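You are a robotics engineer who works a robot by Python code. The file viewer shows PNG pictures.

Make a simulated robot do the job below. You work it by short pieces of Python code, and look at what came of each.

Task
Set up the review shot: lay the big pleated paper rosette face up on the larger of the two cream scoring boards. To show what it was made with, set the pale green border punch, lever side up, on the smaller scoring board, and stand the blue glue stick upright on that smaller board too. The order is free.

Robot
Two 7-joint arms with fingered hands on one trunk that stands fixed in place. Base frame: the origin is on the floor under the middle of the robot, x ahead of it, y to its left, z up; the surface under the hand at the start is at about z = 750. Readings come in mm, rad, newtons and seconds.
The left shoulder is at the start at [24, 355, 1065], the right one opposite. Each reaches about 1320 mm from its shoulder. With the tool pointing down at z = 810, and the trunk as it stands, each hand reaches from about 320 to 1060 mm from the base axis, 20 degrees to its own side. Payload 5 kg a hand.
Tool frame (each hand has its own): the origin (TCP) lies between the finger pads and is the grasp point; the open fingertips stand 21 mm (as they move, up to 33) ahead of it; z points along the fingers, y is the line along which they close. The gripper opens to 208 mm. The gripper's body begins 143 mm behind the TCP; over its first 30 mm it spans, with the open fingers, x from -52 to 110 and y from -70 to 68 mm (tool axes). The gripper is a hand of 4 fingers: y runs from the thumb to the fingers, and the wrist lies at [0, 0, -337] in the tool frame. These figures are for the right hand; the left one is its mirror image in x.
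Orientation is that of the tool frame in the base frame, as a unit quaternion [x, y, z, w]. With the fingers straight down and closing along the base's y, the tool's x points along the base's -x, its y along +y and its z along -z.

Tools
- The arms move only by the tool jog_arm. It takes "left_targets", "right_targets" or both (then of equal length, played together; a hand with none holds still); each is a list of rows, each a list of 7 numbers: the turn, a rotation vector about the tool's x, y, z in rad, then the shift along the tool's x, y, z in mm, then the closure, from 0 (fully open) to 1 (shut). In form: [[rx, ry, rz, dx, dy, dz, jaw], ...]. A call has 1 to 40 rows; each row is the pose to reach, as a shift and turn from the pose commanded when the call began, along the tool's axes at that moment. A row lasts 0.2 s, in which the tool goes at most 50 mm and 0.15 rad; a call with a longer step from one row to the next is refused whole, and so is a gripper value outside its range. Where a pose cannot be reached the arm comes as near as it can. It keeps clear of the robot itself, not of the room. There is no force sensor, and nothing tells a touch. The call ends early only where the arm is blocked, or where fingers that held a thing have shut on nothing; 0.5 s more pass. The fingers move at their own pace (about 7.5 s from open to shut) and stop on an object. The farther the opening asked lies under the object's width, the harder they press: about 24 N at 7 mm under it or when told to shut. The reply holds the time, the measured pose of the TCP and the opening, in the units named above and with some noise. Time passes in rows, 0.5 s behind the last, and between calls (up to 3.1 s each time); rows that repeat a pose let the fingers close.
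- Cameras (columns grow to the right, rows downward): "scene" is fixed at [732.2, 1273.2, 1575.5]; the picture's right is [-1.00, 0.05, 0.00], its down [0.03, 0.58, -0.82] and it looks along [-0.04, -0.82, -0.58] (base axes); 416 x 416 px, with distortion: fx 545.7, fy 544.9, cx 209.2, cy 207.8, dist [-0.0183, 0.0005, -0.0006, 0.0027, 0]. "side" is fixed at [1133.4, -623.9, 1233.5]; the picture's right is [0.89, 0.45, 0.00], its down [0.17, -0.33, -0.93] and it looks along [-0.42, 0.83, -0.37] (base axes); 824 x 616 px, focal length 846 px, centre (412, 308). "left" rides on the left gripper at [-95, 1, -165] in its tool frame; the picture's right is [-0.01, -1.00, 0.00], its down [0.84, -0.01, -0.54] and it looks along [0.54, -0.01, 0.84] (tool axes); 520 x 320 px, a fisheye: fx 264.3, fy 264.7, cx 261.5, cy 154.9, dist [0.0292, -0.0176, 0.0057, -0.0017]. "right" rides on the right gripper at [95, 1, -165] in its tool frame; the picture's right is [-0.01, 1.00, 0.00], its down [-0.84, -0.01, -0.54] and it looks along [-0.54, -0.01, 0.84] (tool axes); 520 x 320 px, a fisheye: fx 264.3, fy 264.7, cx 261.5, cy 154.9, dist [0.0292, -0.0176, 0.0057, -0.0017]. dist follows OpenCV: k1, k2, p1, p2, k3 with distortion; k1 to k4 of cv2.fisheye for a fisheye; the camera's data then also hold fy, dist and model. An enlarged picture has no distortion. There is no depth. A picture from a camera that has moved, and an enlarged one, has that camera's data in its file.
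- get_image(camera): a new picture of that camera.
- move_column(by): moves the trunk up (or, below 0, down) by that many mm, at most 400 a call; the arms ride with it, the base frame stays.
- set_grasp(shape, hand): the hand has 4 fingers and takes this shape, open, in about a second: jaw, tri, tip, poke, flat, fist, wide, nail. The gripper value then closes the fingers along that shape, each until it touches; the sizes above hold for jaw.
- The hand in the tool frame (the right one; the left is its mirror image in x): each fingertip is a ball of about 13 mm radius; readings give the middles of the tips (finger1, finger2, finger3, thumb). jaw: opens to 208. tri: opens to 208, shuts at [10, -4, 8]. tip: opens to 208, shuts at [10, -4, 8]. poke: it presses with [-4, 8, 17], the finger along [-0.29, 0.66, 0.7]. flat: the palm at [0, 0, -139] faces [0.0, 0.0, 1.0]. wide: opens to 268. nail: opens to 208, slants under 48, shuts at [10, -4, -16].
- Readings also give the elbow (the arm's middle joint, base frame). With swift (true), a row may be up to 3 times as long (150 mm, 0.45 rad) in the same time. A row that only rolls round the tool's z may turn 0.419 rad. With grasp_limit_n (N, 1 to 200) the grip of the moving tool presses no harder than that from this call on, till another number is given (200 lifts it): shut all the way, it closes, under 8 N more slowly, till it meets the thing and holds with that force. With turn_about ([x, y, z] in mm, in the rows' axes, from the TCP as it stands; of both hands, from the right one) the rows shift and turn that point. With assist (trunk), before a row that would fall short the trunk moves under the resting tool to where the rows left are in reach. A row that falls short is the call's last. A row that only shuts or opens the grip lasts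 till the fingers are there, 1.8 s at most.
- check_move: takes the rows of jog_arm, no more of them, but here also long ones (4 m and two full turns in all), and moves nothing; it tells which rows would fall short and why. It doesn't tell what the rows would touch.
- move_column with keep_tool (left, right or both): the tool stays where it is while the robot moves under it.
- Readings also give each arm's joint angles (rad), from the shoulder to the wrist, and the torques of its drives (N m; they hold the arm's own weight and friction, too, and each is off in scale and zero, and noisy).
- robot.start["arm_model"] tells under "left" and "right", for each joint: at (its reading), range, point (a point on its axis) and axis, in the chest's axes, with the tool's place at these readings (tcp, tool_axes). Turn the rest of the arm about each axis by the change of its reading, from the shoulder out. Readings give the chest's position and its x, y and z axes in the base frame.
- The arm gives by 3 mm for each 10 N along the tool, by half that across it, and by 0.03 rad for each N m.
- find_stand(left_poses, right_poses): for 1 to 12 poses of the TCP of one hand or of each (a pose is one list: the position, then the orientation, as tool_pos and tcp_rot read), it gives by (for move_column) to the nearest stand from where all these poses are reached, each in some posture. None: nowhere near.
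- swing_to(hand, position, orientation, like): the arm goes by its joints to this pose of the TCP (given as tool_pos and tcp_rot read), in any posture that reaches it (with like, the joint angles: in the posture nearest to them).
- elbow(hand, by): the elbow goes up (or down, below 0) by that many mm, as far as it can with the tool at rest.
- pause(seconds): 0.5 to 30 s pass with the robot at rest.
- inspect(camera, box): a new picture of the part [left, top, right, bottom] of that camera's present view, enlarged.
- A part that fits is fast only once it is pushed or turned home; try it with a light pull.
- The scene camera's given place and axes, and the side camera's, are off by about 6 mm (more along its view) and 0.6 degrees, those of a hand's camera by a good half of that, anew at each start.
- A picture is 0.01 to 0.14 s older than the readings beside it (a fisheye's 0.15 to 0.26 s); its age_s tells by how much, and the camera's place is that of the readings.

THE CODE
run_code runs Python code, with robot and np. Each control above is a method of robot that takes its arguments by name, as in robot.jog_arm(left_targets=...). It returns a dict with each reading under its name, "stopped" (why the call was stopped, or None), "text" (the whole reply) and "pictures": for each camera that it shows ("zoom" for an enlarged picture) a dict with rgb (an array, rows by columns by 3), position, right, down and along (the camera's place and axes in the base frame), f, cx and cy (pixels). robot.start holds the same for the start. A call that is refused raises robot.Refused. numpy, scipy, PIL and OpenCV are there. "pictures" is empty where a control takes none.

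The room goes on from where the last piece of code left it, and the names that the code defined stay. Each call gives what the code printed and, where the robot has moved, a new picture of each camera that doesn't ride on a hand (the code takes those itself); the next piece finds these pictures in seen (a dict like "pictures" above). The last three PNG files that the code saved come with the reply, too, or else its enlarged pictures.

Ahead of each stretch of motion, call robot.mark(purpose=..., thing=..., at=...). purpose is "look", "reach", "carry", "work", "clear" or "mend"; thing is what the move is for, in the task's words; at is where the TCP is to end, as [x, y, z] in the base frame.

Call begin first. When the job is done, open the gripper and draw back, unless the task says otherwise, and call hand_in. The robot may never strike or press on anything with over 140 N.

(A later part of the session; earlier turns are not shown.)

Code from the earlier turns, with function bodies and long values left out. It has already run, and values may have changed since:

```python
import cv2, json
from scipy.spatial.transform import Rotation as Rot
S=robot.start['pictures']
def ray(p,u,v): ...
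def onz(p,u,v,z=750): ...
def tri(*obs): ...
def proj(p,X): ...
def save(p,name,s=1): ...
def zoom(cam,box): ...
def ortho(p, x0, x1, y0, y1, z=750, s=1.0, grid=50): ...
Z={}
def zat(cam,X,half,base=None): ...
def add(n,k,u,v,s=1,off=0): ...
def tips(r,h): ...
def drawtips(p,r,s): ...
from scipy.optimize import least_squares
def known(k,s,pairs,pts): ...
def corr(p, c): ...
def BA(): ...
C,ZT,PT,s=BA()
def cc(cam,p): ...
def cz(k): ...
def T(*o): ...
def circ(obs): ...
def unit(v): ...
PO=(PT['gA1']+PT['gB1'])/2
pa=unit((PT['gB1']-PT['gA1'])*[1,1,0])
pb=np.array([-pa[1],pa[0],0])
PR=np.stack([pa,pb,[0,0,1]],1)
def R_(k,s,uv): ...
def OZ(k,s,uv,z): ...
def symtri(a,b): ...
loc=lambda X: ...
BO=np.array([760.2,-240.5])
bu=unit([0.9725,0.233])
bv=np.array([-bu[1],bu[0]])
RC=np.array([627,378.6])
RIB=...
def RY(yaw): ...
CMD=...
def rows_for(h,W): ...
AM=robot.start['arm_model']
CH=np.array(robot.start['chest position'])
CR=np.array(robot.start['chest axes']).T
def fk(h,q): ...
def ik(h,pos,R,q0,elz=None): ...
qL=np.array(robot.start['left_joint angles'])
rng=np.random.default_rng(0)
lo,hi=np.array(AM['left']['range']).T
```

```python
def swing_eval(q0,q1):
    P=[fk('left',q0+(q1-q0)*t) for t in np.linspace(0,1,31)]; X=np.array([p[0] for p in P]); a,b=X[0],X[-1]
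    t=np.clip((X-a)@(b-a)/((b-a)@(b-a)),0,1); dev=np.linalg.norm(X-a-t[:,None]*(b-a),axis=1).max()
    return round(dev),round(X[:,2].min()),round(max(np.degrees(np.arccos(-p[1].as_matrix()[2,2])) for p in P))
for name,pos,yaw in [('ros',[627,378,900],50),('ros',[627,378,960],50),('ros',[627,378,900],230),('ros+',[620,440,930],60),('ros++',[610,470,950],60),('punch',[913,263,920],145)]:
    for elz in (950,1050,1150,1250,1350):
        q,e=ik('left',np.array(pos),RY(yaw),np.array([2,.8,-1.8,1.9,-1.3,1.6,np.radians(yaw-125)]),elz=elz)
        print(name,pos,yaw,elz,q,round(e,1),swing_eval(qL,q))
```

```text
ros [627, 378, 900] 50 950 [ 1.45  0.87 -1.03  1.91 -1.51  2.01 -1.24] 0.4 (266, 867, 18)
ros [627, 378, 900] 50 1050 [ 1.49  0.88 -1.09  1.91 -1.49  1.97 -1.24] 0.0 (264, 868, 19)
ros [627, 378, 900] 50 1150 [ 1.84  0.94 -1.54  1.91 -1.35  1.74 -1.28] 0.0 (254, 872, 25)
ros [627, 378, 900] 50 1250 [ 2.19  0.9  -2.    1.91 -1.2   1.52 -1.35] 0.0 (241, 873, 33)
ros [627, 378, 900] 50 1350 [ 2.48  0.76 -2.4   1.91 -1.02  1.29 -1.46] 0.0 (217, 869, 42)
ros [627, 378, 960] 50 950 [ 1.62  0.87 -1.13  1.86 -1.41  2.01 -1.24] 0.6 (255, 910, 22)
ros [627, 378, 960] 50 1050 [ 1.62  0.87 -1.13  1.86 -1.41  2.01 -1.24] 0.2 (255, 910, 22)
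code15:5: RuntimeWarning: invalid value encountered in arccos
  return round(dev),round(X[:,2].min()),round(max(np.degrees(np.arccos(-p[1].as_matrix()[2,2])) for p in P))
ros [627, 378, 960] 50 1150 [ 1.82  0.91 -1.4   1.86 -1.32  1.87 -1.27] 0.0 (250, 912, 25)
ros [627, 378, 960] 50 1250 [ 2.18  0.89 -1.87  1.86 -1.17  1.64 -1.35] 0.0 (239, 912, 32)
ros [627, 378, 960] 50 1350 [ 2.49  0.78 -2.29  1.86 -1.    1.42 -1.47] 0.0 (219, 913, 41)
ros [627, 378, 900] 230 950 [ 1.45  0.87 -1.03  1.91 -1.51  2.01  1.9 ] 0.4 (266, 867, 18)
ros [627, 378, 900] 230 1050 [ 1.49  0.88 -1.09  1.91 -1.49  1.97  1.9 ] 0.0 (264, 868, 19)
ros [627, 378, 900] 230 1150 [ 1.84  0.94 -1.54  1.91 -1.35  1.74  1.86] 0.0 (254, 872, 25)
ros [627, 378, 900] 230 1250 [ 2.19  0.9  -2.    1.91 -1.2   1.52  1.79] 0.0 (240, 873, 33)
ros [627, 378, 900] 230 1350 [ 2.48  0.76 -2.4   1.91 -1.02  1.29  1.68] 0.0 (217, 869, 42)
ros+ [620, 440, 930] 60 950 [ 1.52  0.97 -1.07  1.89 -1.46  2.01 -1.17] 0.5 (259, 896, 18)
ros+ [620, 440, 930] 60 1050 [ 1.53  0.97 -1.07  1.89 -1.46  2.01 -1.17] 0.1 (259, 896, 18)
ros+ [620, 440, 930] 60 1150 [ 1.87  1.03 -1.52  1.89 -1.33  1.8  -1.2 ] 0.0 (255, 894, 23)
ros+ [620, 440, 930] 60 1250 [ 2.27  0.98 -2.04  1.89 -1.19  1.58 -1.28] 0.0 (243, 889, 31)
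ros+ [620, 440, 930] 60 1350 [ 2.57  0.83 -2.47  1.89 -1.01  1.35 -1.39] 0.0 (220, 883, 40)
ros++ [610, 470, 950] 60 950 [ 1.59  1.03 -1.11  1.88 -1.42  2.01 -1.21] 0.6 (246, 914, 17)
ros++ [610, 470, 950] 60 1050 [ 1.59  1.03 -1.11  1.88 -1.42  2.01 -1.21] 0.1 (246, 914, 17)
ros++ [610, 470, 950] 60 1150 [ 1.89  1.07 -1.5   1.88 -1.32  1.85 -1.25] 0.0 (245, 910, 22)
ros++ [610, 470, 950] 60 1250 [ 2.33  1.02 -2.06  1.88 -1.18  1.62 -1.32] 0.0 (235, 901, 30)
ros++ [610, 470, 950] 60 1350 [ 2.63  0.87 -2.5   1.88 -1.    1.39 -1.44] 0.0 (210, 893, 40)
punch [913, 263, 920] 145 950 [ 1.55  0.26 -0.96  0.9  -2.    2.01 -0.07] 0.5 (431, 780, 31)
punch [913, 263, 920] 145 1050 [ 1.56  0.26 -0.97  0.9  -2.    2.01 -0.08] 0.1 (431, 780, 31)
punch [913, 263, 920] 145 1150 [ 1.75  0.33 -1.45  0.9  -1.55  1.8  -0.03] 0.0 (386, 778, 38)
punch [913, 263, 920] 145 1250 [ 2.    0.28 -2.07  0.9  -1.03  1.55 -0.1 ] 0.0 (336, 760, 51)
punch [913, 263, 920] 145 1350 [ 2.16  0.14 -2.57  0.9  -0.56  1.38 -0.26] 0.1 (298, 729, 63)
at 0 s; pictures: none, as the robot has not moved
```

```python
import warnings; warnings.filterwarnings('ignore')
out=[]
for x in (540,570,600,630):
  for y in (400,450,500,550):
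    for z in (900,980):
      for elz in (1250,1330,1400):
        q,e=ik('left',np.array([x,y,z]),RY(55),np.array([2.3,.8,-2.1,1.9,-1.1,1.5,-1.3]),elz=elz)
        ev=swing_eval(qL,q)
        if e<1 and ev[0]<195: out.append((round(np.linalg.norm([x-627,y-378,z-880])),x,y,z,elz,q,ev))
for o in sorted(out,key=lambda o:o[0])[:24]: print(o)
r=robot.check_move(left_targets=rows_for('left',[[484,643,1000,80,0],[510,607,921,70,0],[627,378,880,50,0],[627,378,765,50,0],[627,378,900,50,0],[842,-107,900,5,0]]),right_targets=rows_for('right',[[620,-480,1000,95,0]]*6))
print(r.keys(),r['text'])
```

```text
(151, 540, 450, 980, 1400, array([ 2.8 ,  0.88, -2.57,  2.02, -0.94,  1.41, -1.46]), (186, 931, 40))
(151, 540, 500, 900, 1330, array([ 2.71,  1.04, -2.57,  2.07, -1.12,  1.41, -1.46]), (192, 869, 34))
(151, 540, 500, 900, 1400, array([ 2.71,  1.04, -2.57,  2.07, -1.12,  1.41, -1.46]), (192, 869, 34))
(160, 600, 500, 980, 1400, array([ 2.72,  0.88, -2.57,  1.86, -0.97,  1.44, -1.59]), (189, 907, 40))
(168, 570, 500, 980, 1330, array([ 2.72,  0.97, -2.49,  1.93, -1.02,  1.5 , -1.52]), (180, 917, 37))
(168, 570, 500, 980, 1400, array([ 2.77,  0.93, -2.57,  1.93, -0.99,  1.46, -1.55]), (175, 915, 38))
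(175, 600, 550, 900, 1330, array([ 2.63,  1.02, -2.57,  1.89, -1.12,  1.41, -1.6 ]), (193, 851, 35))
(175, 600, 550, 900, 1400, array([ 2.63,  1.02, -2.57,  1.89, -1.12,  1.41, -1.6 ]), (193, 851, 35))
(180, 540, 500, 980, 1250, array([ 2.52,  1.13, -2.16,  2.  , -1.13,  1.68, -1.41]), (183, 929, 29))
(180, 540, 500, 980, 1330, array([ 2.8 ,  1.  , -2.54,  2.  , -1.01,  1.5 , -1.5 ]), (164, 922, 36))
(180, 540, 500, 980, 1400, array([ 2.81,  0.98, -2.57,  2.  , -1.  ,  1.49, -1.51]), (163, 922, 37))
(182, 570, 550, 900, 1330, array([ 2.68,  1.08, -2.57,  1.97, -1.15,  1.45, -1.56]), (187, 858, 33))
(182, 570, 550, 900, 1400, array([ 2.68,  1.08, -2.57,  1.97, -1.15,  1.45, -1.56]), (187, 858, 33))
(194, 540, 550, 900, 1250, array([ 2.69,  1.16, -2.52,  2.03, -1.19,  1.51, -1.52]), (184, 865, 30))
(194, 540, 550, 900, 1330, array([ 2.72,  1.14, -2.57,  2.03, -1.18,  1.49, -1.52]), (182, 864, 31))
(194, 540, 550, 900, 1400, array([ 2.72,  1.14, -2.57,  2.03, -1.18,  1.49, -1.52]), (182, 864, 31))
(199, 630, 550, 980, 1330, array([ 2.65,  0.94, -2.51,  1.75, -1.03,  1.5 , -1.67]), (191, 892, 38))
(199, 630, 550, 980, 1400, array([ 2.68,  0.91, -2.57,  1.75, -1.  ,  1.47, -1.69]), (187, 890, 39))
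(201, 600, 550, 980, 1250, array([ 2.46,  1.1 , -2.17,  1.82, -1.17,  1.68, -1.56]), (193, 912, 30))
(201, 600, 550, 980, 1330, array([ 2.72,  0.97, -2.56,  1.82, -1.03,  1.5 , -1.65]), (172, 900, 37))
(201, 600, 550, 980, 1400, array([ 2.73,  0.96, -2.57,  1.82, -1.02,  1.5 , -1.65]), (171, 899, 37))
(207, 570, 550, 980, 1250, array([ 2.55,  1.14, -2.24,  1.89, -1.15,  1.68, -1.53]), (175, 917, 29))
(207, 570, 550, 980, 1330, array([ 2.78,  1.02, -2.57,  1.89, -1.05,  1.53, -1.61]), (157, 908, 36))
(207, 570, 550, 980, 1400, array([ 2.78,  1.02, -2.57,  1.89, -1.05,  1.53, -1.61]), (157, 908, 36))
dict_keys(['stopped', 'text', 'left hand would fall short', 'left fingertips at the last pose, as now bent (base frame)', 'right fingertips at the last pose, as now bent (base frame)', 'pictures']) left hand would fall short: row 6 (row 6: joint 1, 2 at its end (1 is at the shoulder); short by 348.0 mm and 0.524 rad; no clear posture reaches the last pose from here; it does with the tool turned by [-0.524, -0.052, 0.0] rad about the base axes; with assist the robot looks for a place from which the rows are in reach)
left fingertips at the last pose, as now bent (base frame): [[962.0, -126.0, 893.0], [957.0, -68.0, 893.0], [724.0, -89.0, 893.0], [729.0, -146.0, 893.0]]
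right fingertips at the last pose, as now bent (base frame): [[582.0, -367.0, 990.0], [639.0, -362.0, 990.0], [660.0, -593.0, 990.0], [602.0, -599.0, 991.0]]
at 0 s; pictures: scene, side
```

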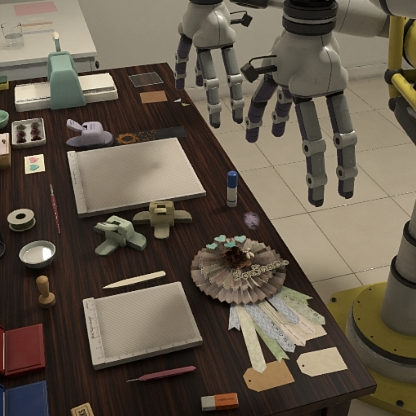

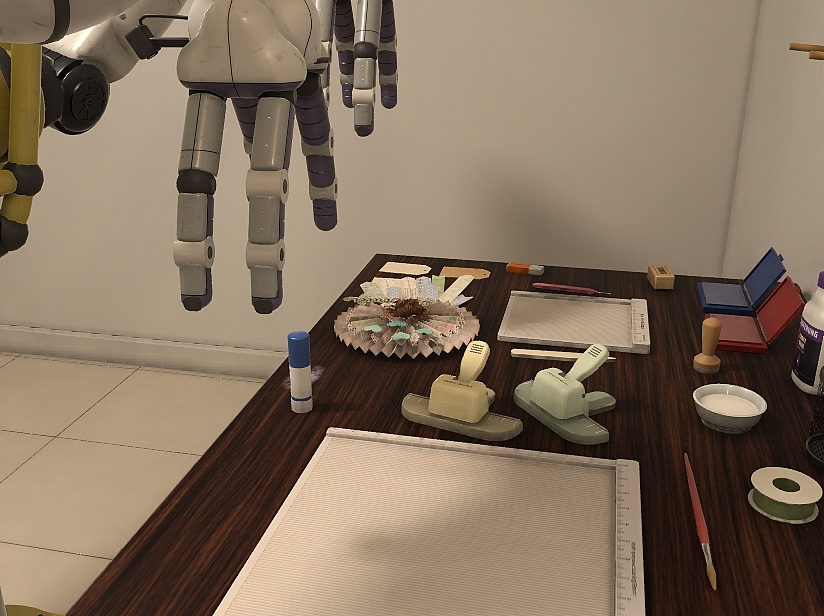

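```python
print(onz(cc('side',S['side']),100,358,0),onz(cc('side',S['side']),260,379,0),onz(cc('side',S['side']),5,350,0))
P=lambda x,y,z,yaw:[x,y,z]+[float(t) for t in RY(yaw).as_quat()]
r=robot.find_stand(left_poses=[P(627,378,770,50),P(842,-107,900,5),P(842,-107,780,5),P(913,263,795,145),P(832,511,803,193),P(590,113,815,103)])
print(r['text'])
qT,e=ik('left',np.array([560,510,970]),RY(58),np.array([2.5,1.,-2.2,1.9,-1.1,1.5,-1.3]),elz=1285); print(qT,e,swing_eval(qL,qT))
for t in np.linspace(0,1,9):
    p,R,pts=fk('left',qL+(qT-qL)*t); tp=p+R.apply(np.array(robot.start['left_fingertips'])); print(p.round(),pts[3].round(),tp[:,2].min().round())
```

```text
[-1011.28  1266.32     0.  ] [-419.65 1377.09    0.  ] [-1362.32  1167.83     0.  ]
by: None
[ 2.63  1.07 -2.36  1.96 -1.1   1.58 -1.43] 4.4588989288693465e-06 (182, 914, 33)
[ 532.  413. 1061.] [ 153.  693. 1424.] 1053.0
[ 500.  556. 1083.] [  30.  758. 1378.] 1059.0
[ 465.  637. 1050.] [ -45.  810. 1287.] 1009.0
[459. 649. 992.] [ -57.  845. 1185.] 935.0
[482. 606. 942.] [ -12.  863. 1105.] 874.0
[514. 537. 918.] [  65.  863. 1075.] 847.0
[539. 480. 916.] [ 143.  849. 1104.] 855.0
[555. 466. 931.] [ 188.  823. 1182.] 892.0
[560. 510. 970.] [ 180.  788. 1285.] 962.0
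at 0 s; pictures: scene, side
```

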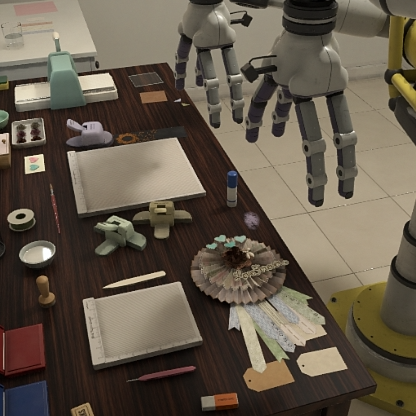

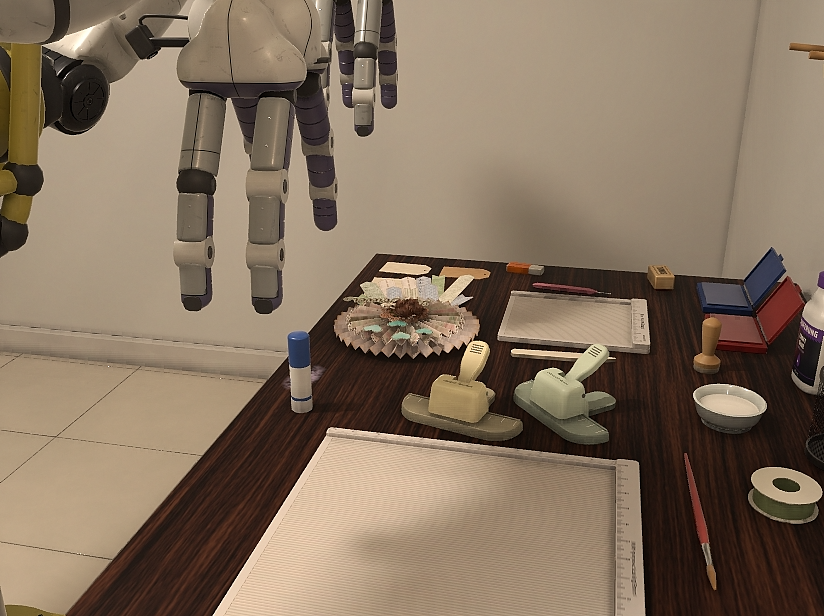

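```python
for w in [(627,378,770,50),(842,-107,900,5),(842,-107,780,5),(842,-107,780,185),(913,263,795,145),(832,511,803,193),(590,113,815,103),(820,0,780,5)]:
    print(w,robot.find_stand(left_poses=[P(*w)])['text'], '| both:',robot.find_stand(left_poses=[P(*w)],right_poses=[P(600,-420,1000,100)])['text'])
for w in [(627,378,770,230),(842,-107,780,185),(618,120,815,110)]:
    print('R',w,robot.find_stand(right_poses=[P(*w)])['text'],robot.find_stand(right_poses=[P(*w)],left_poses=[P(500,800,1000,100)])['text'])
```

```text
(627, 378, 770, 50) by: 0.0 | both: by: 0.0
(842, -107, 900, 5) by: None | both: by: None
(842, -107, 780, 5) by: None | both: by: None
(842, -107, 780, 185) by: None | both: by: None
(913, 263, 795, 145) by: 0.0 | both: by: 0.0
(832, 511, 803, 193) by: 0.0 | both: by: 0.0
(590, 113, 815, 103) by: 0.0 | both: by: 0.0
(820, 0, 780, 5) by: -100.0 | both: by: -100.0
R (627, 378, 770, 230) by: None by: None
R (842, -107, 780, 185) by: 0.0 by: 0.0
R (618, 120, 815, 110) by: 0.0 by: 0.0
at 0 s; pictures: scene, side
```

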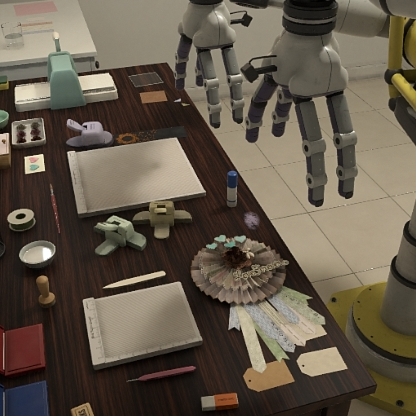

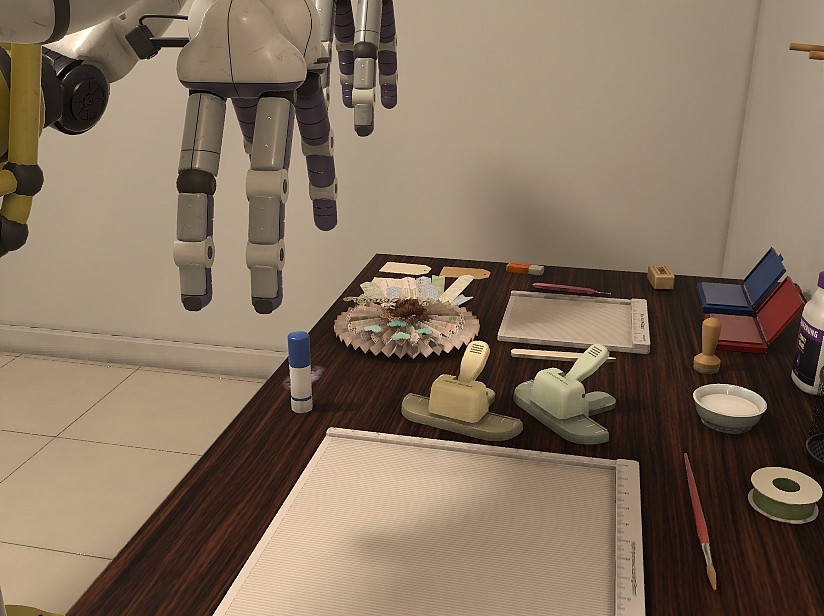

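```python
for w in [(842,107,780,175),(842,107,900,175),(860,130,780,175),(880,130,780,175),(820,0,780,175),(700,250,780,175),(627,300,780,175)]:
    print('R',w,robot.find_stand(right_poses=[P(*w)])['text'])
```

```text
R (842, 107, 780, 175) by: None
R (842, 107, 900, 175) by: None
R (860, 130, 780, 175) by: None
R (880, 130, 780, 175) by: None
R (820, 0, 780, 175) by: 0.0
R (700, 250, 780, 175) by: None
R (627, 300, 780, 175) by: None
at 0 s; pictures: scene, side
```

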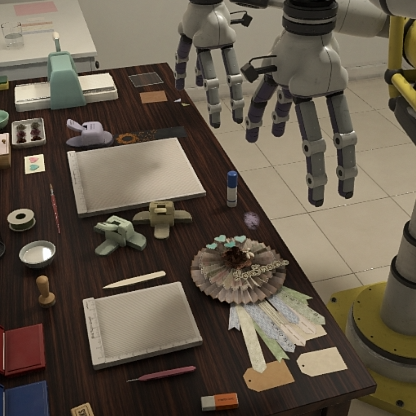

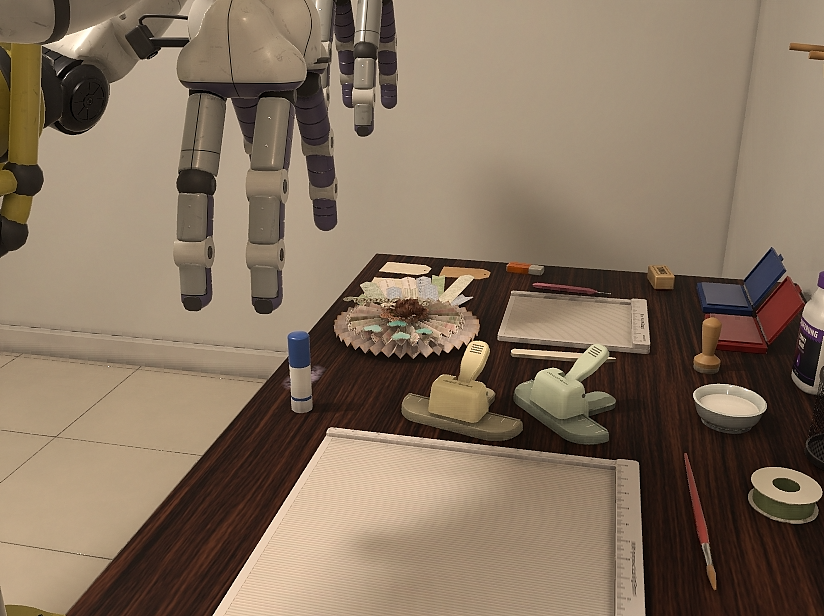

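```python
for w in [(842,107,780,150),(842,107,900,150),(842,70,780,150),(820,40,780,150),(820,20,780,150),(780,60,780,150),(750,100,780,150),(880,0,780,150),(900,-10,780,150)]:
    print('R',w,robot.check_move(right_targets=rows_for('right',[list(w)+[0]]))['text'].split('\n')[0], robot.find_stand(right_poses=[P(*w)])['text'])
    q,e=ik('right',np.array(w[:3]),RY(w[3]),np.array(robot.start['right_joint angles']),elz=1100);print('   ',q,round(e,1))
```

```text
R (842, 107, 780, 150) every row is in reach by: None
    [ 1.66 -0.17 -1.59  0.72 -1.5   1.6   1.41] 0.0
R (842, 107, 900, 150) every row is in reach by: None
    [ 1.62 -0.26 -1.02  0.61 -2.02  1.9   1.33] 0.0
R (842, 70, 780, 150) every row is in reach by: 0.0
    [ 1.65 -0.08 -1.59  0.84 -1.5   1.6   1.44] 0.0
R (820, 40, 780, 150) every row is in reach by: 0.0
    [ 1.65  0.03 -1.58  1.02 -1.51  1.6   1.52] 0.0
R (820, 20, 780, 150) every row is in reach by: 0.0
    [ 1.65  0.07 -1.58  1.06 -1.51  1.6   1.52] 0.0
R (780, 60, 780, 150) every row is in reach by: 0.0
    [ 1.65  0.04 -1.57  1.14 -1.51  1.6   1.62] 0.0
R (750, 100, 780, 150) every row is in reach by: 0.0
    [ 1.65 -0.   -1.57  1.16 -1.51  1.6   1.69] 0.0
R (880, 0, 780, 150) every row is in reach by: 0.0
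    [ 1.65 -0.   -1.59  0.81 -1.5   1.6   1.34] 0.0
R (900, -10, 780, 150) every row is in reach by: None
    [ 1.66 -0.03 -1.6   0.71 -1.5   1.6   1.27] 0.0
at 0 s; pictures: scene, side
```

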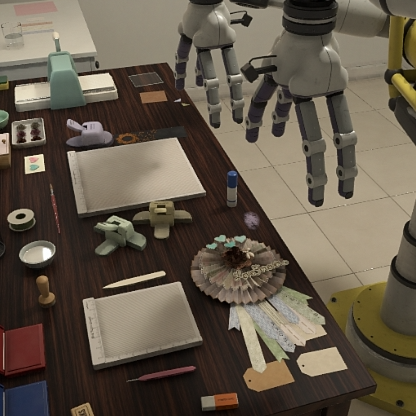

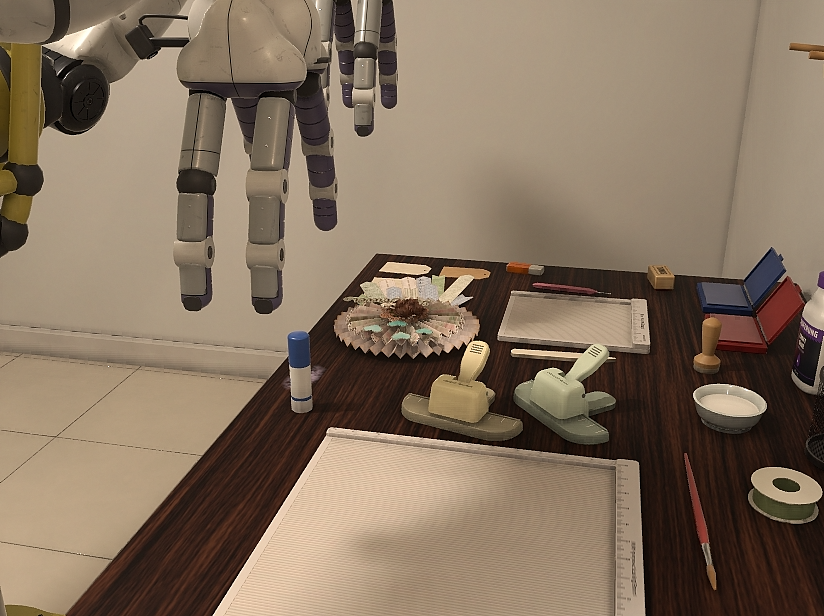

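```python
robot.mark(purpose='reach',thing='big pleated paper rosette',at=[560,510,970])
try:
    r=robot.swing_to(hand='left',position=[560,510,970],orientation=[float(t) for t in RY(58).as_quat()],like=[float(t) for t in qT])
    print(r['text']); CMD['left']=(np.array([560.,510,970]),RY(58)); LAST=r
except robot.Refused as ex: print('refused',ex)
```

```text
clock: 11.7
left_tool_pos: [561.7, 510.9, 969.4]
left_tcp_rot: [0.277, 0.961, -0.003, 0.003]
left_grip_width: 207.9
left_shape: jaw
left_fingertips: [[-28.5, 116.2, 7.6], [28.7, 116.9, 7.9], [29.6, -117.4, 7.8], [-28.3, -117.1, 7.9]]
left_joint angles: [2.56, 1.105, -2.257, 1.96, -1.127, 1.623, -1.407]
left_joint torques: [41.33, -30.78, 24.15, -11.01, -0.02, -0.61, -0.12]
left_elbow: [186.0, 794.5, 1264.6]
right_tool_pos: [675.1, 0.5, 998.3]
right_tcp_rot: [-0.174, 0.985, 0.001, 0.0]
right_grip_width: 207.8
right_shape: jaw
right_fingertips: [[28.7, 115.8, 9.1], [-29.0, 116.2, 8.5], [-29.3, -115.6, 8.9], [29.4, -117.0, 7.7]]
right_joint angles: [1.761, 0.182, -1.262, 1.429, -1.438, 1.929, 2.519]
right_joint torques: [69.06, -0.41, 24.24, 3.33, -0.11, 1.1, -0.07]
right_elbow: [521.6, -415.1, 1166.6]
trunk travel left (down, up): [-443.0, 178.0]
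chest position: [2.6, -0.8, 1065.6]
chest axes: [[0.9999, 0.0001, -0.0139], [-0.0001, 1.0, -0.0001], [0.0139, 0.0001, 0.9999]]
at 12 s; pictures: scene, side
```

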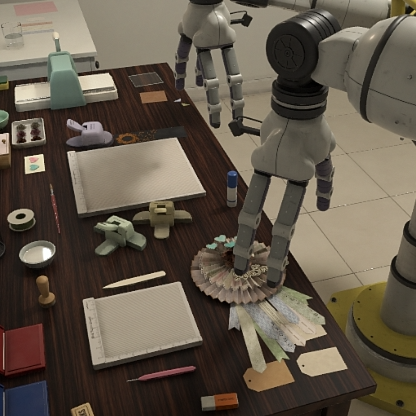

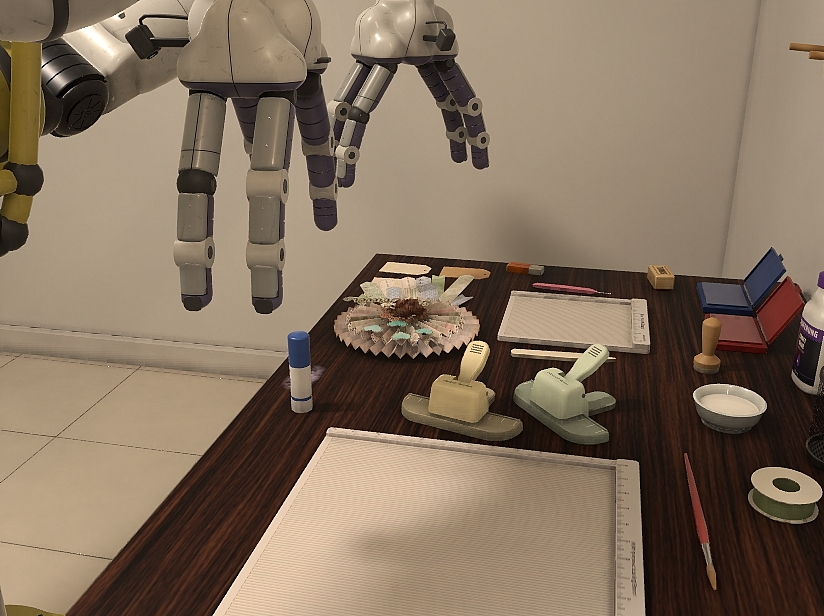

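```python
from scipy.ndimage import gaussian_filter1d
YAW={'left':58.,'right':110.}; JAW={'left':0.,'right':0.}
def path(h,WP,jaw=None,n=None,step=32,dyaw=6,smooth=0,ease=(1,1)):
    # WP: [x,y,z,yaw] waypoints; rounded corners, eased ends
    W=np.array([list(CMD[h][0])+[YAW[h]]]+[list(w) for w in WP],float)
    d=np.diff(W,axis=0); L=np.maximum(np.linalg.norm(d[:,:3],axis=1),np.abs(d[:,3])*step/dyaw)+1e-6; cs=np.r_[0,np.cumsum(L)]
    ss=np.linspace(0,cs[-1],1001); D=np.stack([np.interp(ss,cs,W[:,i]) for i in range(4)],1)
    if smooth:
        E=np.vstack([2*D[0]-D[:0:-1],D,2*D[-1]-D[-2::-1]]); D=gaussian_filter1d(E,smooth/cs[-1]*1000,axis=0)[1000:2001]
    if n is None: n=int(np.ceil(cs[-1]/step))+2
    v=np.ones(n)
    for i,f in enumerate((.35,.7)):
        if n>2*i+1:
            if ease[0]: v[i]=min(v[i],f)
            if ease[1]: v[-1-i]=min(v[-1-i],f)
    t=np.cumsum(v)/v.sum()
    j=JAW[h] if jaw is None else jaw
    return [[np.interp(tt*1000,np.arange(1001),D[:,i]) for i in range(4)]+[j] for tt in t]
def go(left=None,right=None,check=False,**kw):
    global LAST
    a={}
    if left is not None: a['left_targets']=rows_for('left',left)
    if right is not None: a['right_targets']=rows_for('right',right)
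    if check: return robot.check_move(**a)['text']
    r=robot.jog_arm(**a,**kw); LAST=r
    for h,W in (('left',left),('right',right)):
        if W is not None:
            CMD[h]=(np.array(W[-1][:3],float),RY(W[-1][3])); YAW[h]=W[-1][3]; JAW[h]=W[-1][4]
            print(h,'cmd',CMD[h][0],YAW[h],'meas',r[h+'_tool_pos'],'rot err deg',np.degrees((Rot.from_quat(r[h+'_tcp_rot'])*CMD[h][1].inv()).as_rotvec()),'width',r[h+'_grip_width'])
            print('  tips',r[h+'_fingertips'],'\n  base',tips(r,h).round(1).tolist(),'\n  q',r[h+'_joint angles'],'tau',r[h+'_joint torques'],'elbow',r[h+'_elbow'])
    print('stopped:',r['stopped'],'t',r['clock'])
    return r
WL=path('left',[[627,378.6,865,54],[627,378.6,820,54]],jaw=0.17,n=13,smooth=25)
WR=path('right',[[600,-400,1000,100]],n=13)
c=go(WL,WR,check=True); print(c)
if c.startswith('every'):
    robot.mark(purpose='reach',thing='big pleated paper rosette',at=[627,378.6,773])
    r=robot.set_grasp(shape='wide',hand='left'); print(r['left_fingertips'],r['left_grip_width'])
    go(WL,WR)
```

```text
every row is in reach
left fingertips at the last pose, as now bent (base frame): [[719.0, 456.0, 812.0], [672.0, 490.0, 812.0], [535.0, 301.0, 812.0], [582.0, 267.0, 812.0]]
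right fingertips at the last pose, as now bent (base frame): [[552.0, -291.0, 990.0], [609.0, -281.0, 990.0], [649.0, -509.0, 990.0], [592.0, -520.0, 991.0]]
[[-29.7, 147.1, -10.7], [29.1, 147.1, -10.8], [29.1, -147.1, -11.2], [-28.9, -148.8, -15.7]] 263.8
left cmd [627.  378.6 820. ] 54.00000000000001 meas [628.2, 380.1, 819.8] rot err deg [ 0.14  0.07 -0.  ] width 218.4
  tips [[-28.5, 123.8, 5.0], [29.0, 123.8, 5.8], [28.4, -122.7, 4.6], [-29.6, -124.7, 3.3]] 
  base [[724.0, 463.5, 814.9], [677.5, 497.3, 814.2], [533.1, 297.5, 815.1], [578.8, 261.8, 816.3]] 
  q [2.178, 0.881, -2.138, 1.95, -1.258, 1.367, -1.272] tau [52.83, -13.36, 24.45, -8.18, -0.16, -0.56, -0.04] elbow [323.1, 732.4, 1241.8]
right cmd [ 600. -400. 1000.] 100.0 meas [601.0, -401.0, 999.2] rot err deg [0.  0.  0.1] width 207.8
  tips [[28.7, 115.8, 9.1], [-29.0, 116.2, 8.5], [-29.3, -115.6, 8.9], [29.4, -117.0, 7.7]] 
  base [[552.4, -292.0, 990.1], [609.2, -281.5, 990.7], [650.1, -509.7, 990.3], [592.6, -521.3, 991.5]] 
  q [2.009, 0.963, -1.553, 1.88, -1.22, 1.841, 2.363] tau [52.05, -12.54, 23.98, -1.42, -0.1, 1.1, -0.01] elbow [316.9, -750.9, 1200.7]
stopped: None t 15.9
at 16 s; pictures: scene, side
```

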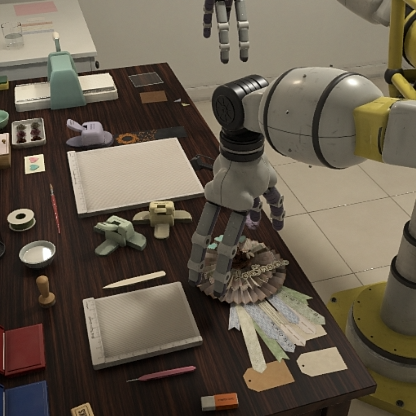

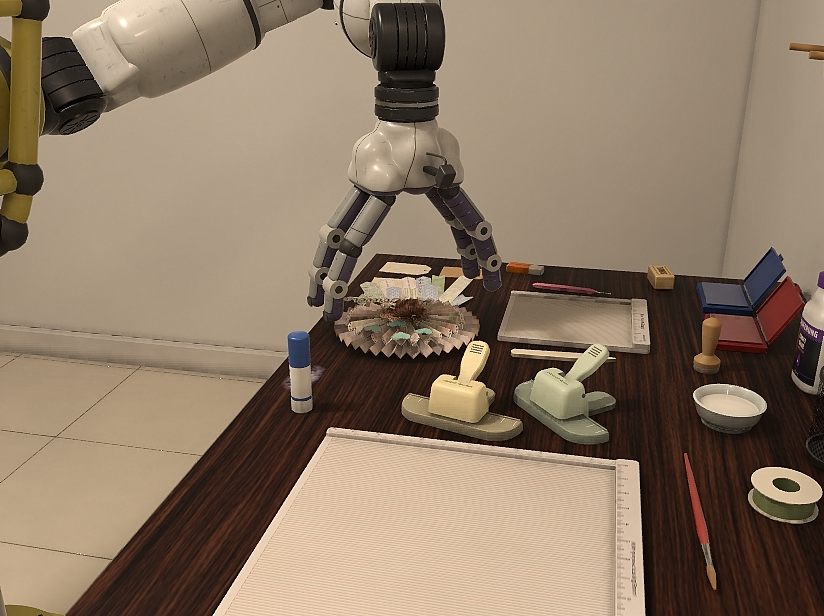

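```python
CMD['left']=(CMD['left'][0]+[1.1,1.1,-0.3],CMD['left'][1])
def img(cam): return robot.get_image(camera=cam)['pictures'][cam]
def draw(p,curves,s=1,tipsr=None):
    im=drawtips(p,tipsr,s) if tipsr else cv2.resize(p['rgb'],None,fx=s,fy=s,interpolation=cv2.INTER_CUBIC)
    for c,col in curves:
        uv=(proj(p,c)+.5)*s-.5; cv2.polylines(im,[(uv*16).astype(np.int32)],True,col,1,cv2.LINE_AA,4)
    return im
def ring(x,y,z,r): a=np.linspace(0,2*np.pi,72); return np.stack([x+r*np.cos(a),y+r*np.sin(a),0*a+z],1)
cur=[(ring(627,378.5,768,104.7),(255,0,0))]+[(ring(t[0],t[1],760,13),(0,255,255)) for t in tips(LAST,'left')]
L1=img('left'); save(draw(cc('left',L1),cur,2.5),'a.png')
Z['si_r2']=zat('side',[620,385,800],115); save(draw(cz('si_r2'),cur,1.5,LAST),'b.png')
Z['l_r2']=zoom('left',[110,0,410,230]); save(draw(cz('l_r2'),cur,2),'c.png')
```

```text
at 16 s; pictures: a.png, b.png, c.png
```

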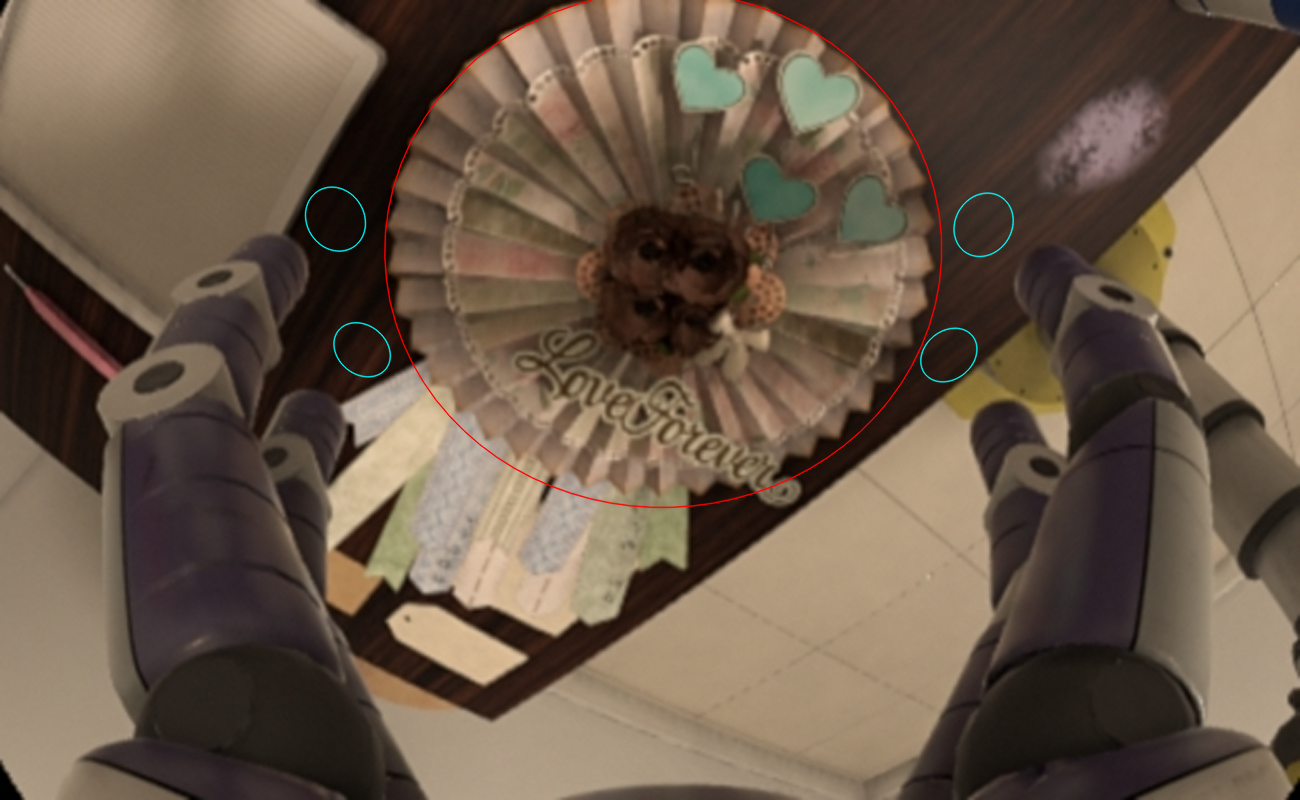

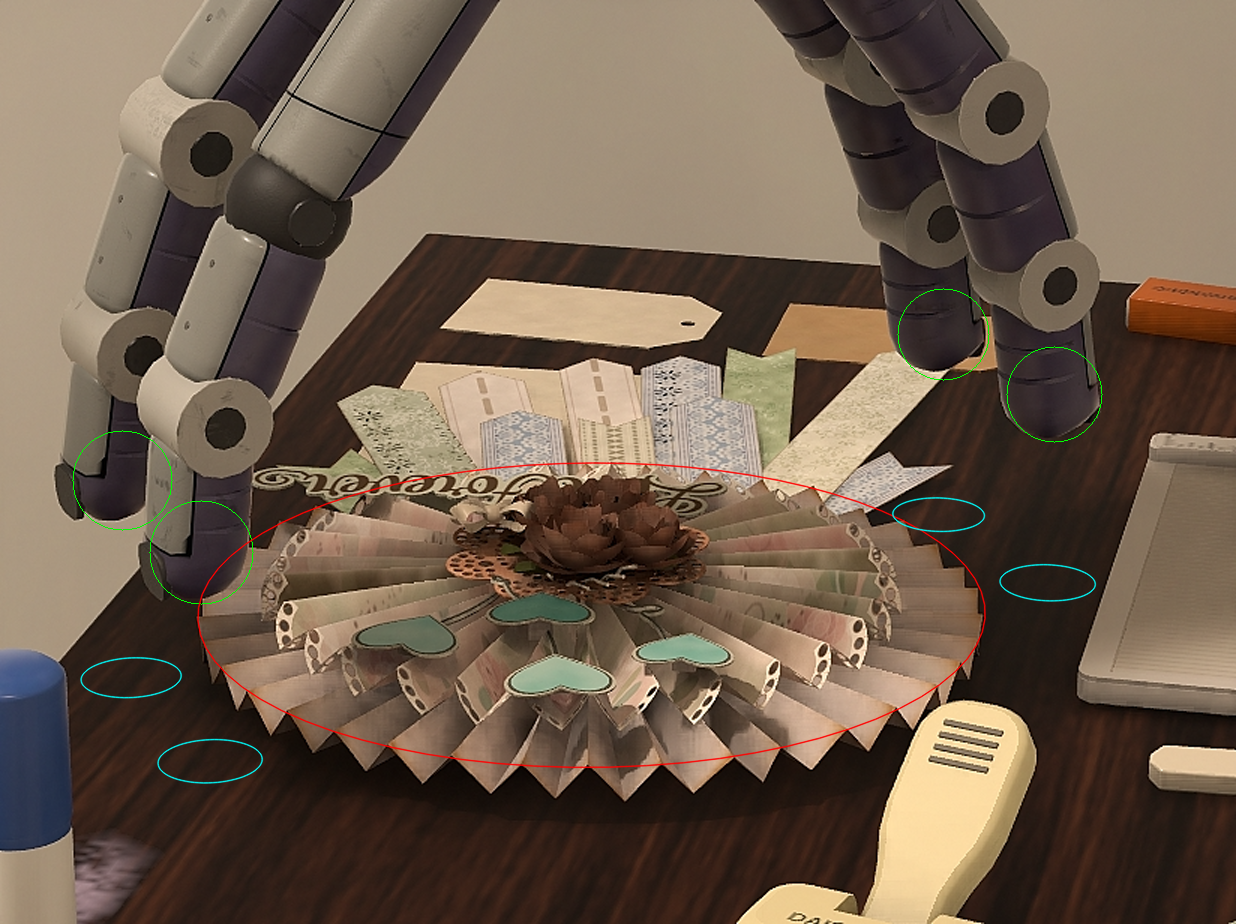

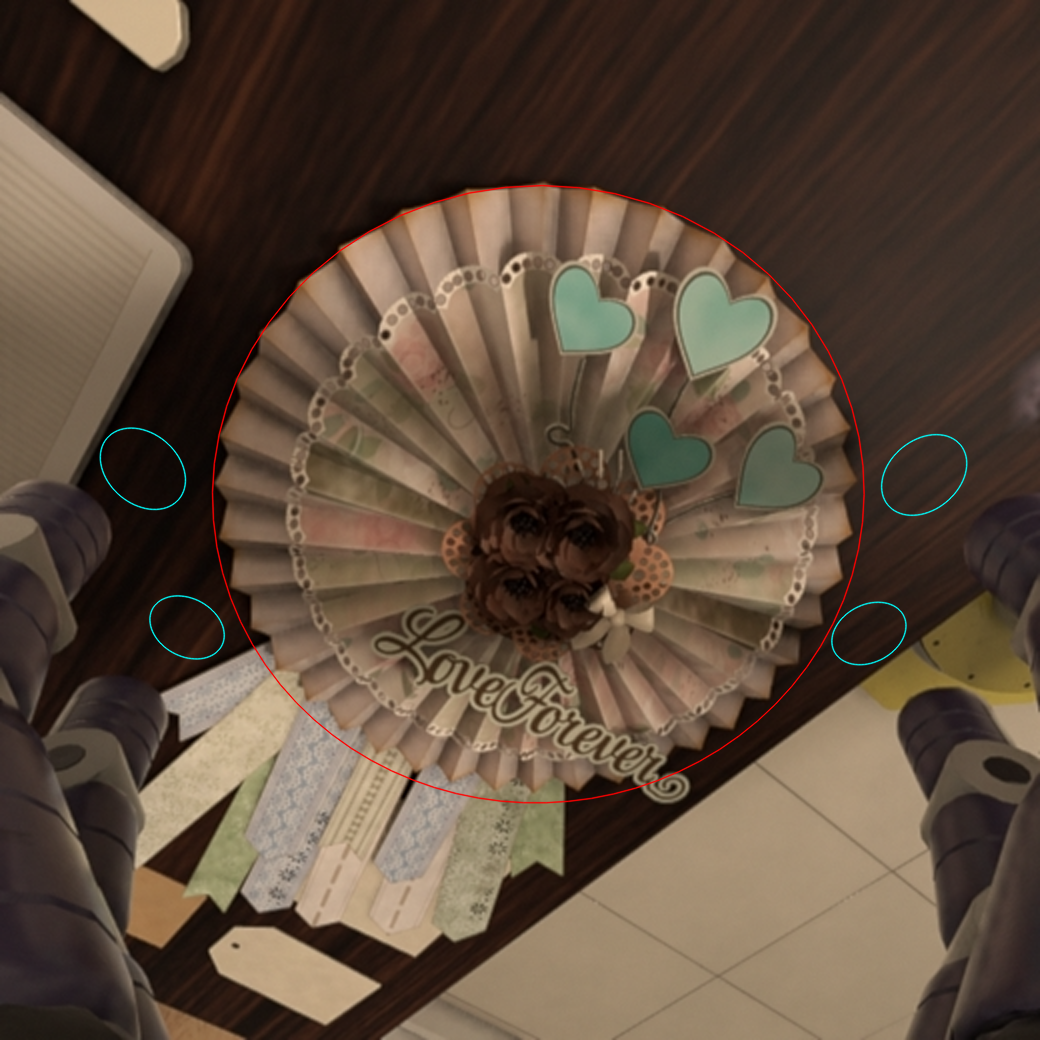

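```python
RID=[('sc_r',2.5,[(170,302),(138,329),(98,375),(76,420),(63,475),(64,514),(386,793),(462,797),(541,805),(617,797),(695,780),(760,755),(865,686),(948,545),(948,500),(918,403),(885,355),(842,316),(793,283)]),('si_r',1.5,[(167,428),(111,463),(81,490),(59,524),(52,561),(1148,558),(1143,521),(1124,493),(1088,460),(1041,427),(599,769),(506,768),(411,758),(320,741),(690,778)]),
('l_r2',2,[(546,182),(597,188),(665,208),(724,240),(773,283),(808,326),(836,378),(849,430),(853,484),(851,535),(843,582),(822,625),(799,663),(771,698),(702,748),(622,781),(579,790),(535,791),(492,791),(450,784),(408,772),(301,700),(273,667),(251,629),(231,586),(222,541),(215,492),(221,437),(236,381),(262,331),(299,283),(341,247),(401,212),(468,190)])]
rs=[R_(k,s_,uv) for k,s_,pts in RID for uv in pts]
def f(x):
    n=unit([-x[4],-x[5],1]); c=x[:3]
    return [np.linalg.norm(o+d*((c-o)@n)/(d@n)-c)-x[3] for o,d in rs]
q=least_squares(f,[627,378,768,104,0,0]); print(q.x[:4],np.degrees(q.x[4:]),np.abs(q.fun).max())
for t in tips(LAST,'left'):
    d=unit(t[:2]-q.x[:2])*q.x[3]; print(t,np.linalg.norm(t[:2]-q.x[:2])-13-q.x[3],q.x[2]+d@q.x[4:])
print(OZ('l_r2',2,(235,945),751.7),PT['t1'],OZ('l_r2',2,(326,1025),751.7),PT['t3'],OZ('l_r2',2,(198,257),759.5))
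print(T(('l_r2',2,(561,353)),('sc_r',2.5,(272,319)),('si_r',1.5,(741,586))))
```

```text
[627.96 378.24 767.35 103.83] [-0.2  -0.33] 3.792671282162601
[724.02 463.52 814.89] 11.614880729835775 766.6812624075618
[677.5  497.32 814.23] 12.135863654851747 766.6561898996943
[533.1  297.54 815.11] 7.720596785908143 768.0152903475474
[578.85 261.83 816.27] 9.52422565655921 768.0454672617668
[537.27 630.26 751.7 ] [531.96 635.81 751.71] [458.16 642.12 751.7 ] [452.51 647.38 751.74] [753.39 403.7  759.5 ]
(array([678.7, 334.5, 784.8]), [0.7, 0.7, 1.4])
at 16 s; pictures: none, as the robot has not moved
```

```python
robot.mark(purpose='reach',thing='big pleated paper rosette',at=[627.4,378.4,772.6])
W=path('left',[[627.4,378.4,772.6,54]],n=5)
W+=[W[-1][:4]+[1.0]]
r=go(W,grasp_limit_n=5)
Z['si_r3']=zat('side',[620,385,780],115); save(draw(cz('si_r3'),[],1.5,LAST),'b.png')
Z['l_r3']=zoom('left',[90,20,430,280]); save(draw(cz('l_r3'),[],2),'c.png')
```

```text
left cmd [627.4 378.4 772.6] 54.0 meas [627.8, 377.4, 772.5] rot err deg [ 0.  0. -0.] width 197.4
  tips [[-28.6, 110.6, 9.7], [28.8, 110.1, 8.9], [29.2, -111.1, 7.7], [-28.8, -112.1, 8.8]] 
  base [[715.9, 450.1, 762.8], [669.2, 483.4, 763.6], [538.9, 304.7, 764.8], [585.2, 269.8, 763.7]] 
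  q [2.128, 0.876, -2.169, 1.965, -1.311, 1.302, -1.25] tau [54.15, -12.74, 24.39, -6.28, -0.21, -0.73, -0.06] elbow [333.1, 726.9, 1226.5]
stopped: None t 18.8
at 19 s; pictures: scene, side, b.png, c.png
```

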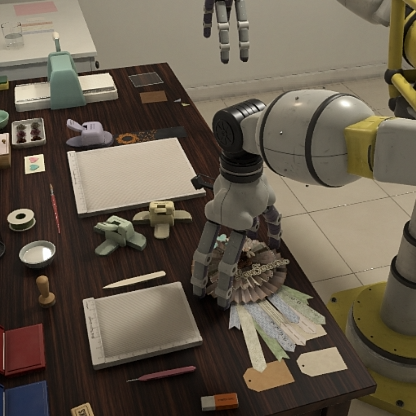

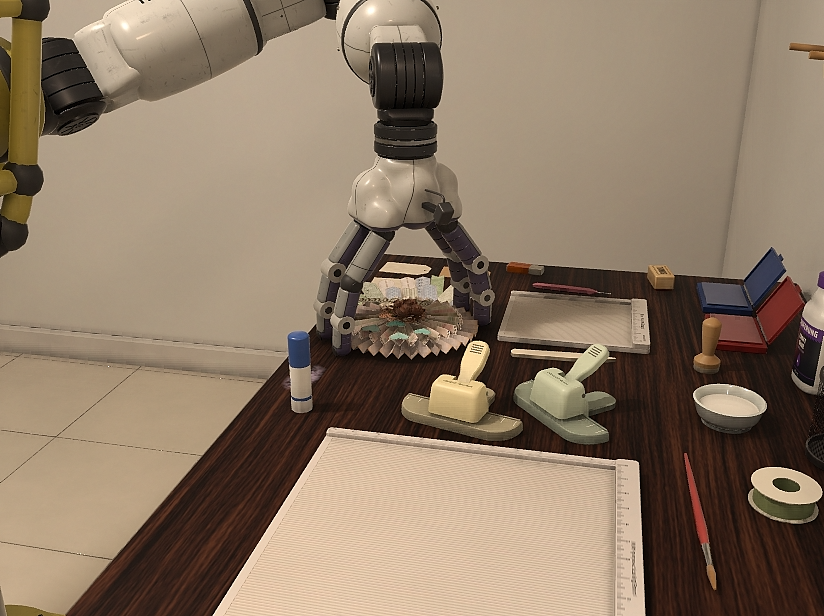

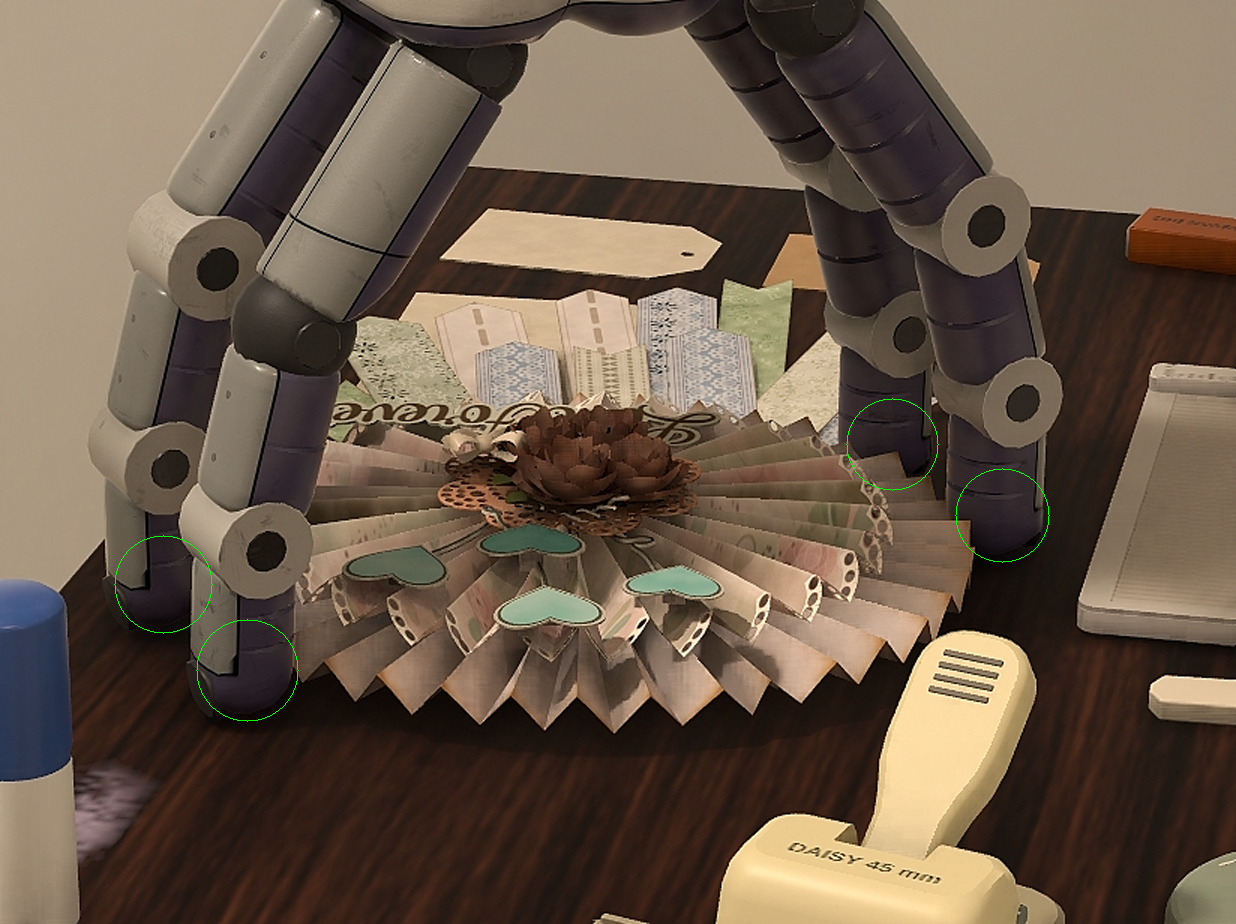

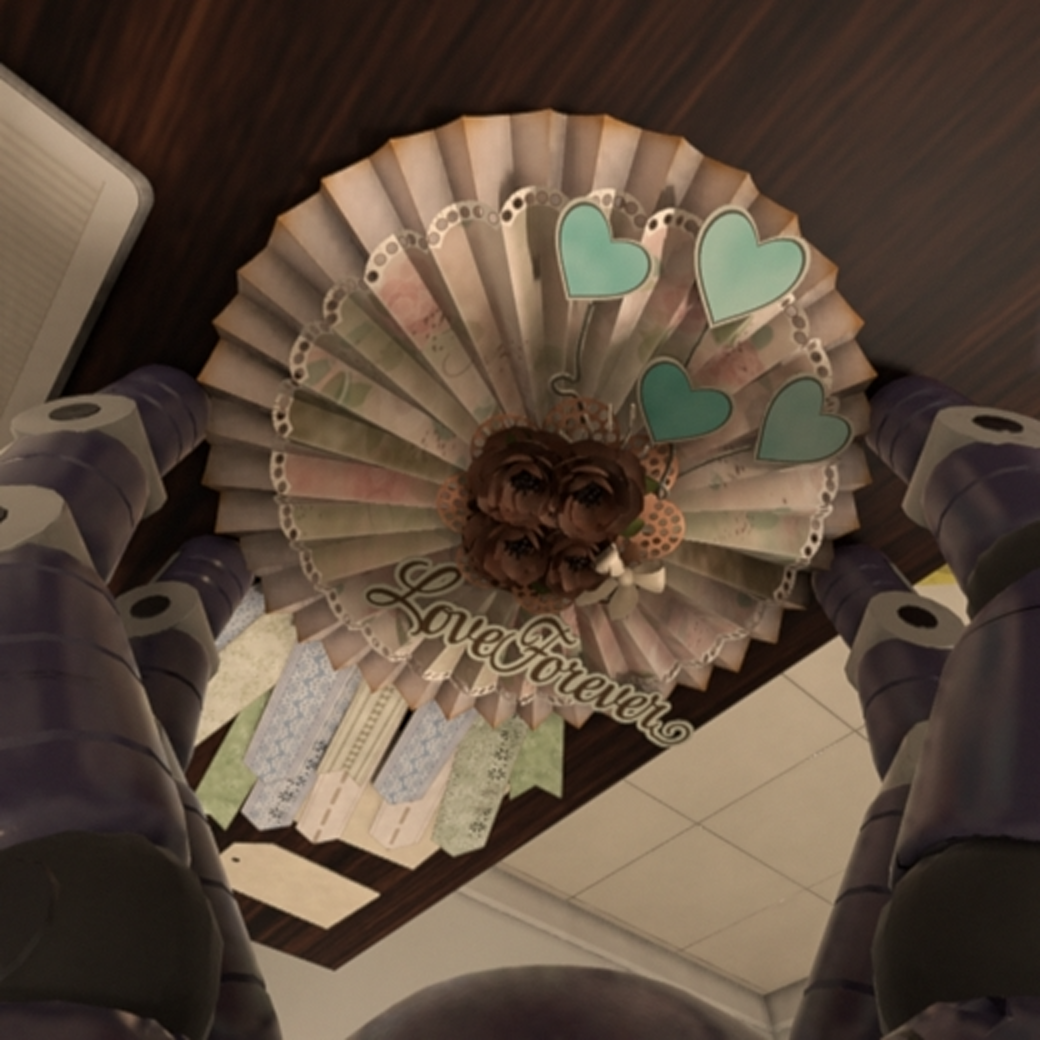

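```python
robot.mark(purpose='carry',thing='big pleated paper rosette',at=[842,-108,781])
W=[[627.4,378.4,z,54,1.0] for z in (777,785,797,815,838,862,882,895,900)]
r=go(W)
Z['si_r4']=zat('side',[610,420,850],130); save(draw(cz('si_r4'),[],1.5),'b.png')
Z['l_r4']=zoom('left',[90,20,430,280]); save(draw(cz('l_r4'),[],2),'c.png')
```

```text
left cmd [627.4 378.4 900. ] 54 meas [624.0, 377.0, 901.2] rot err deg [ 0.  0. -0.] width 197.2
  tips [[-28.6, 110.6, 9.7], [28.8, 110.1, 8.9], [29.2, -111.1, 7.7], [-28.8, -112.1, 8.8]] 
  base [[712.1, 449.7, 891.5], [665.4, 483.0, 892.3], [535.1, 304.3, 893.5], [581.4, 269.4, 892.4]] 
  q [2.272, 0.869, -2.098, 1.911, -1.159, 1.464, -1.299] tau [52.07, -15.54, 23.99, -10.72, -0.12, -0.46, -0.04] elbow [308.9, 725.2, 1272.9]
stopped: None t 21.1
at 21 s; pictures: scene, side, b.png, c.png
```

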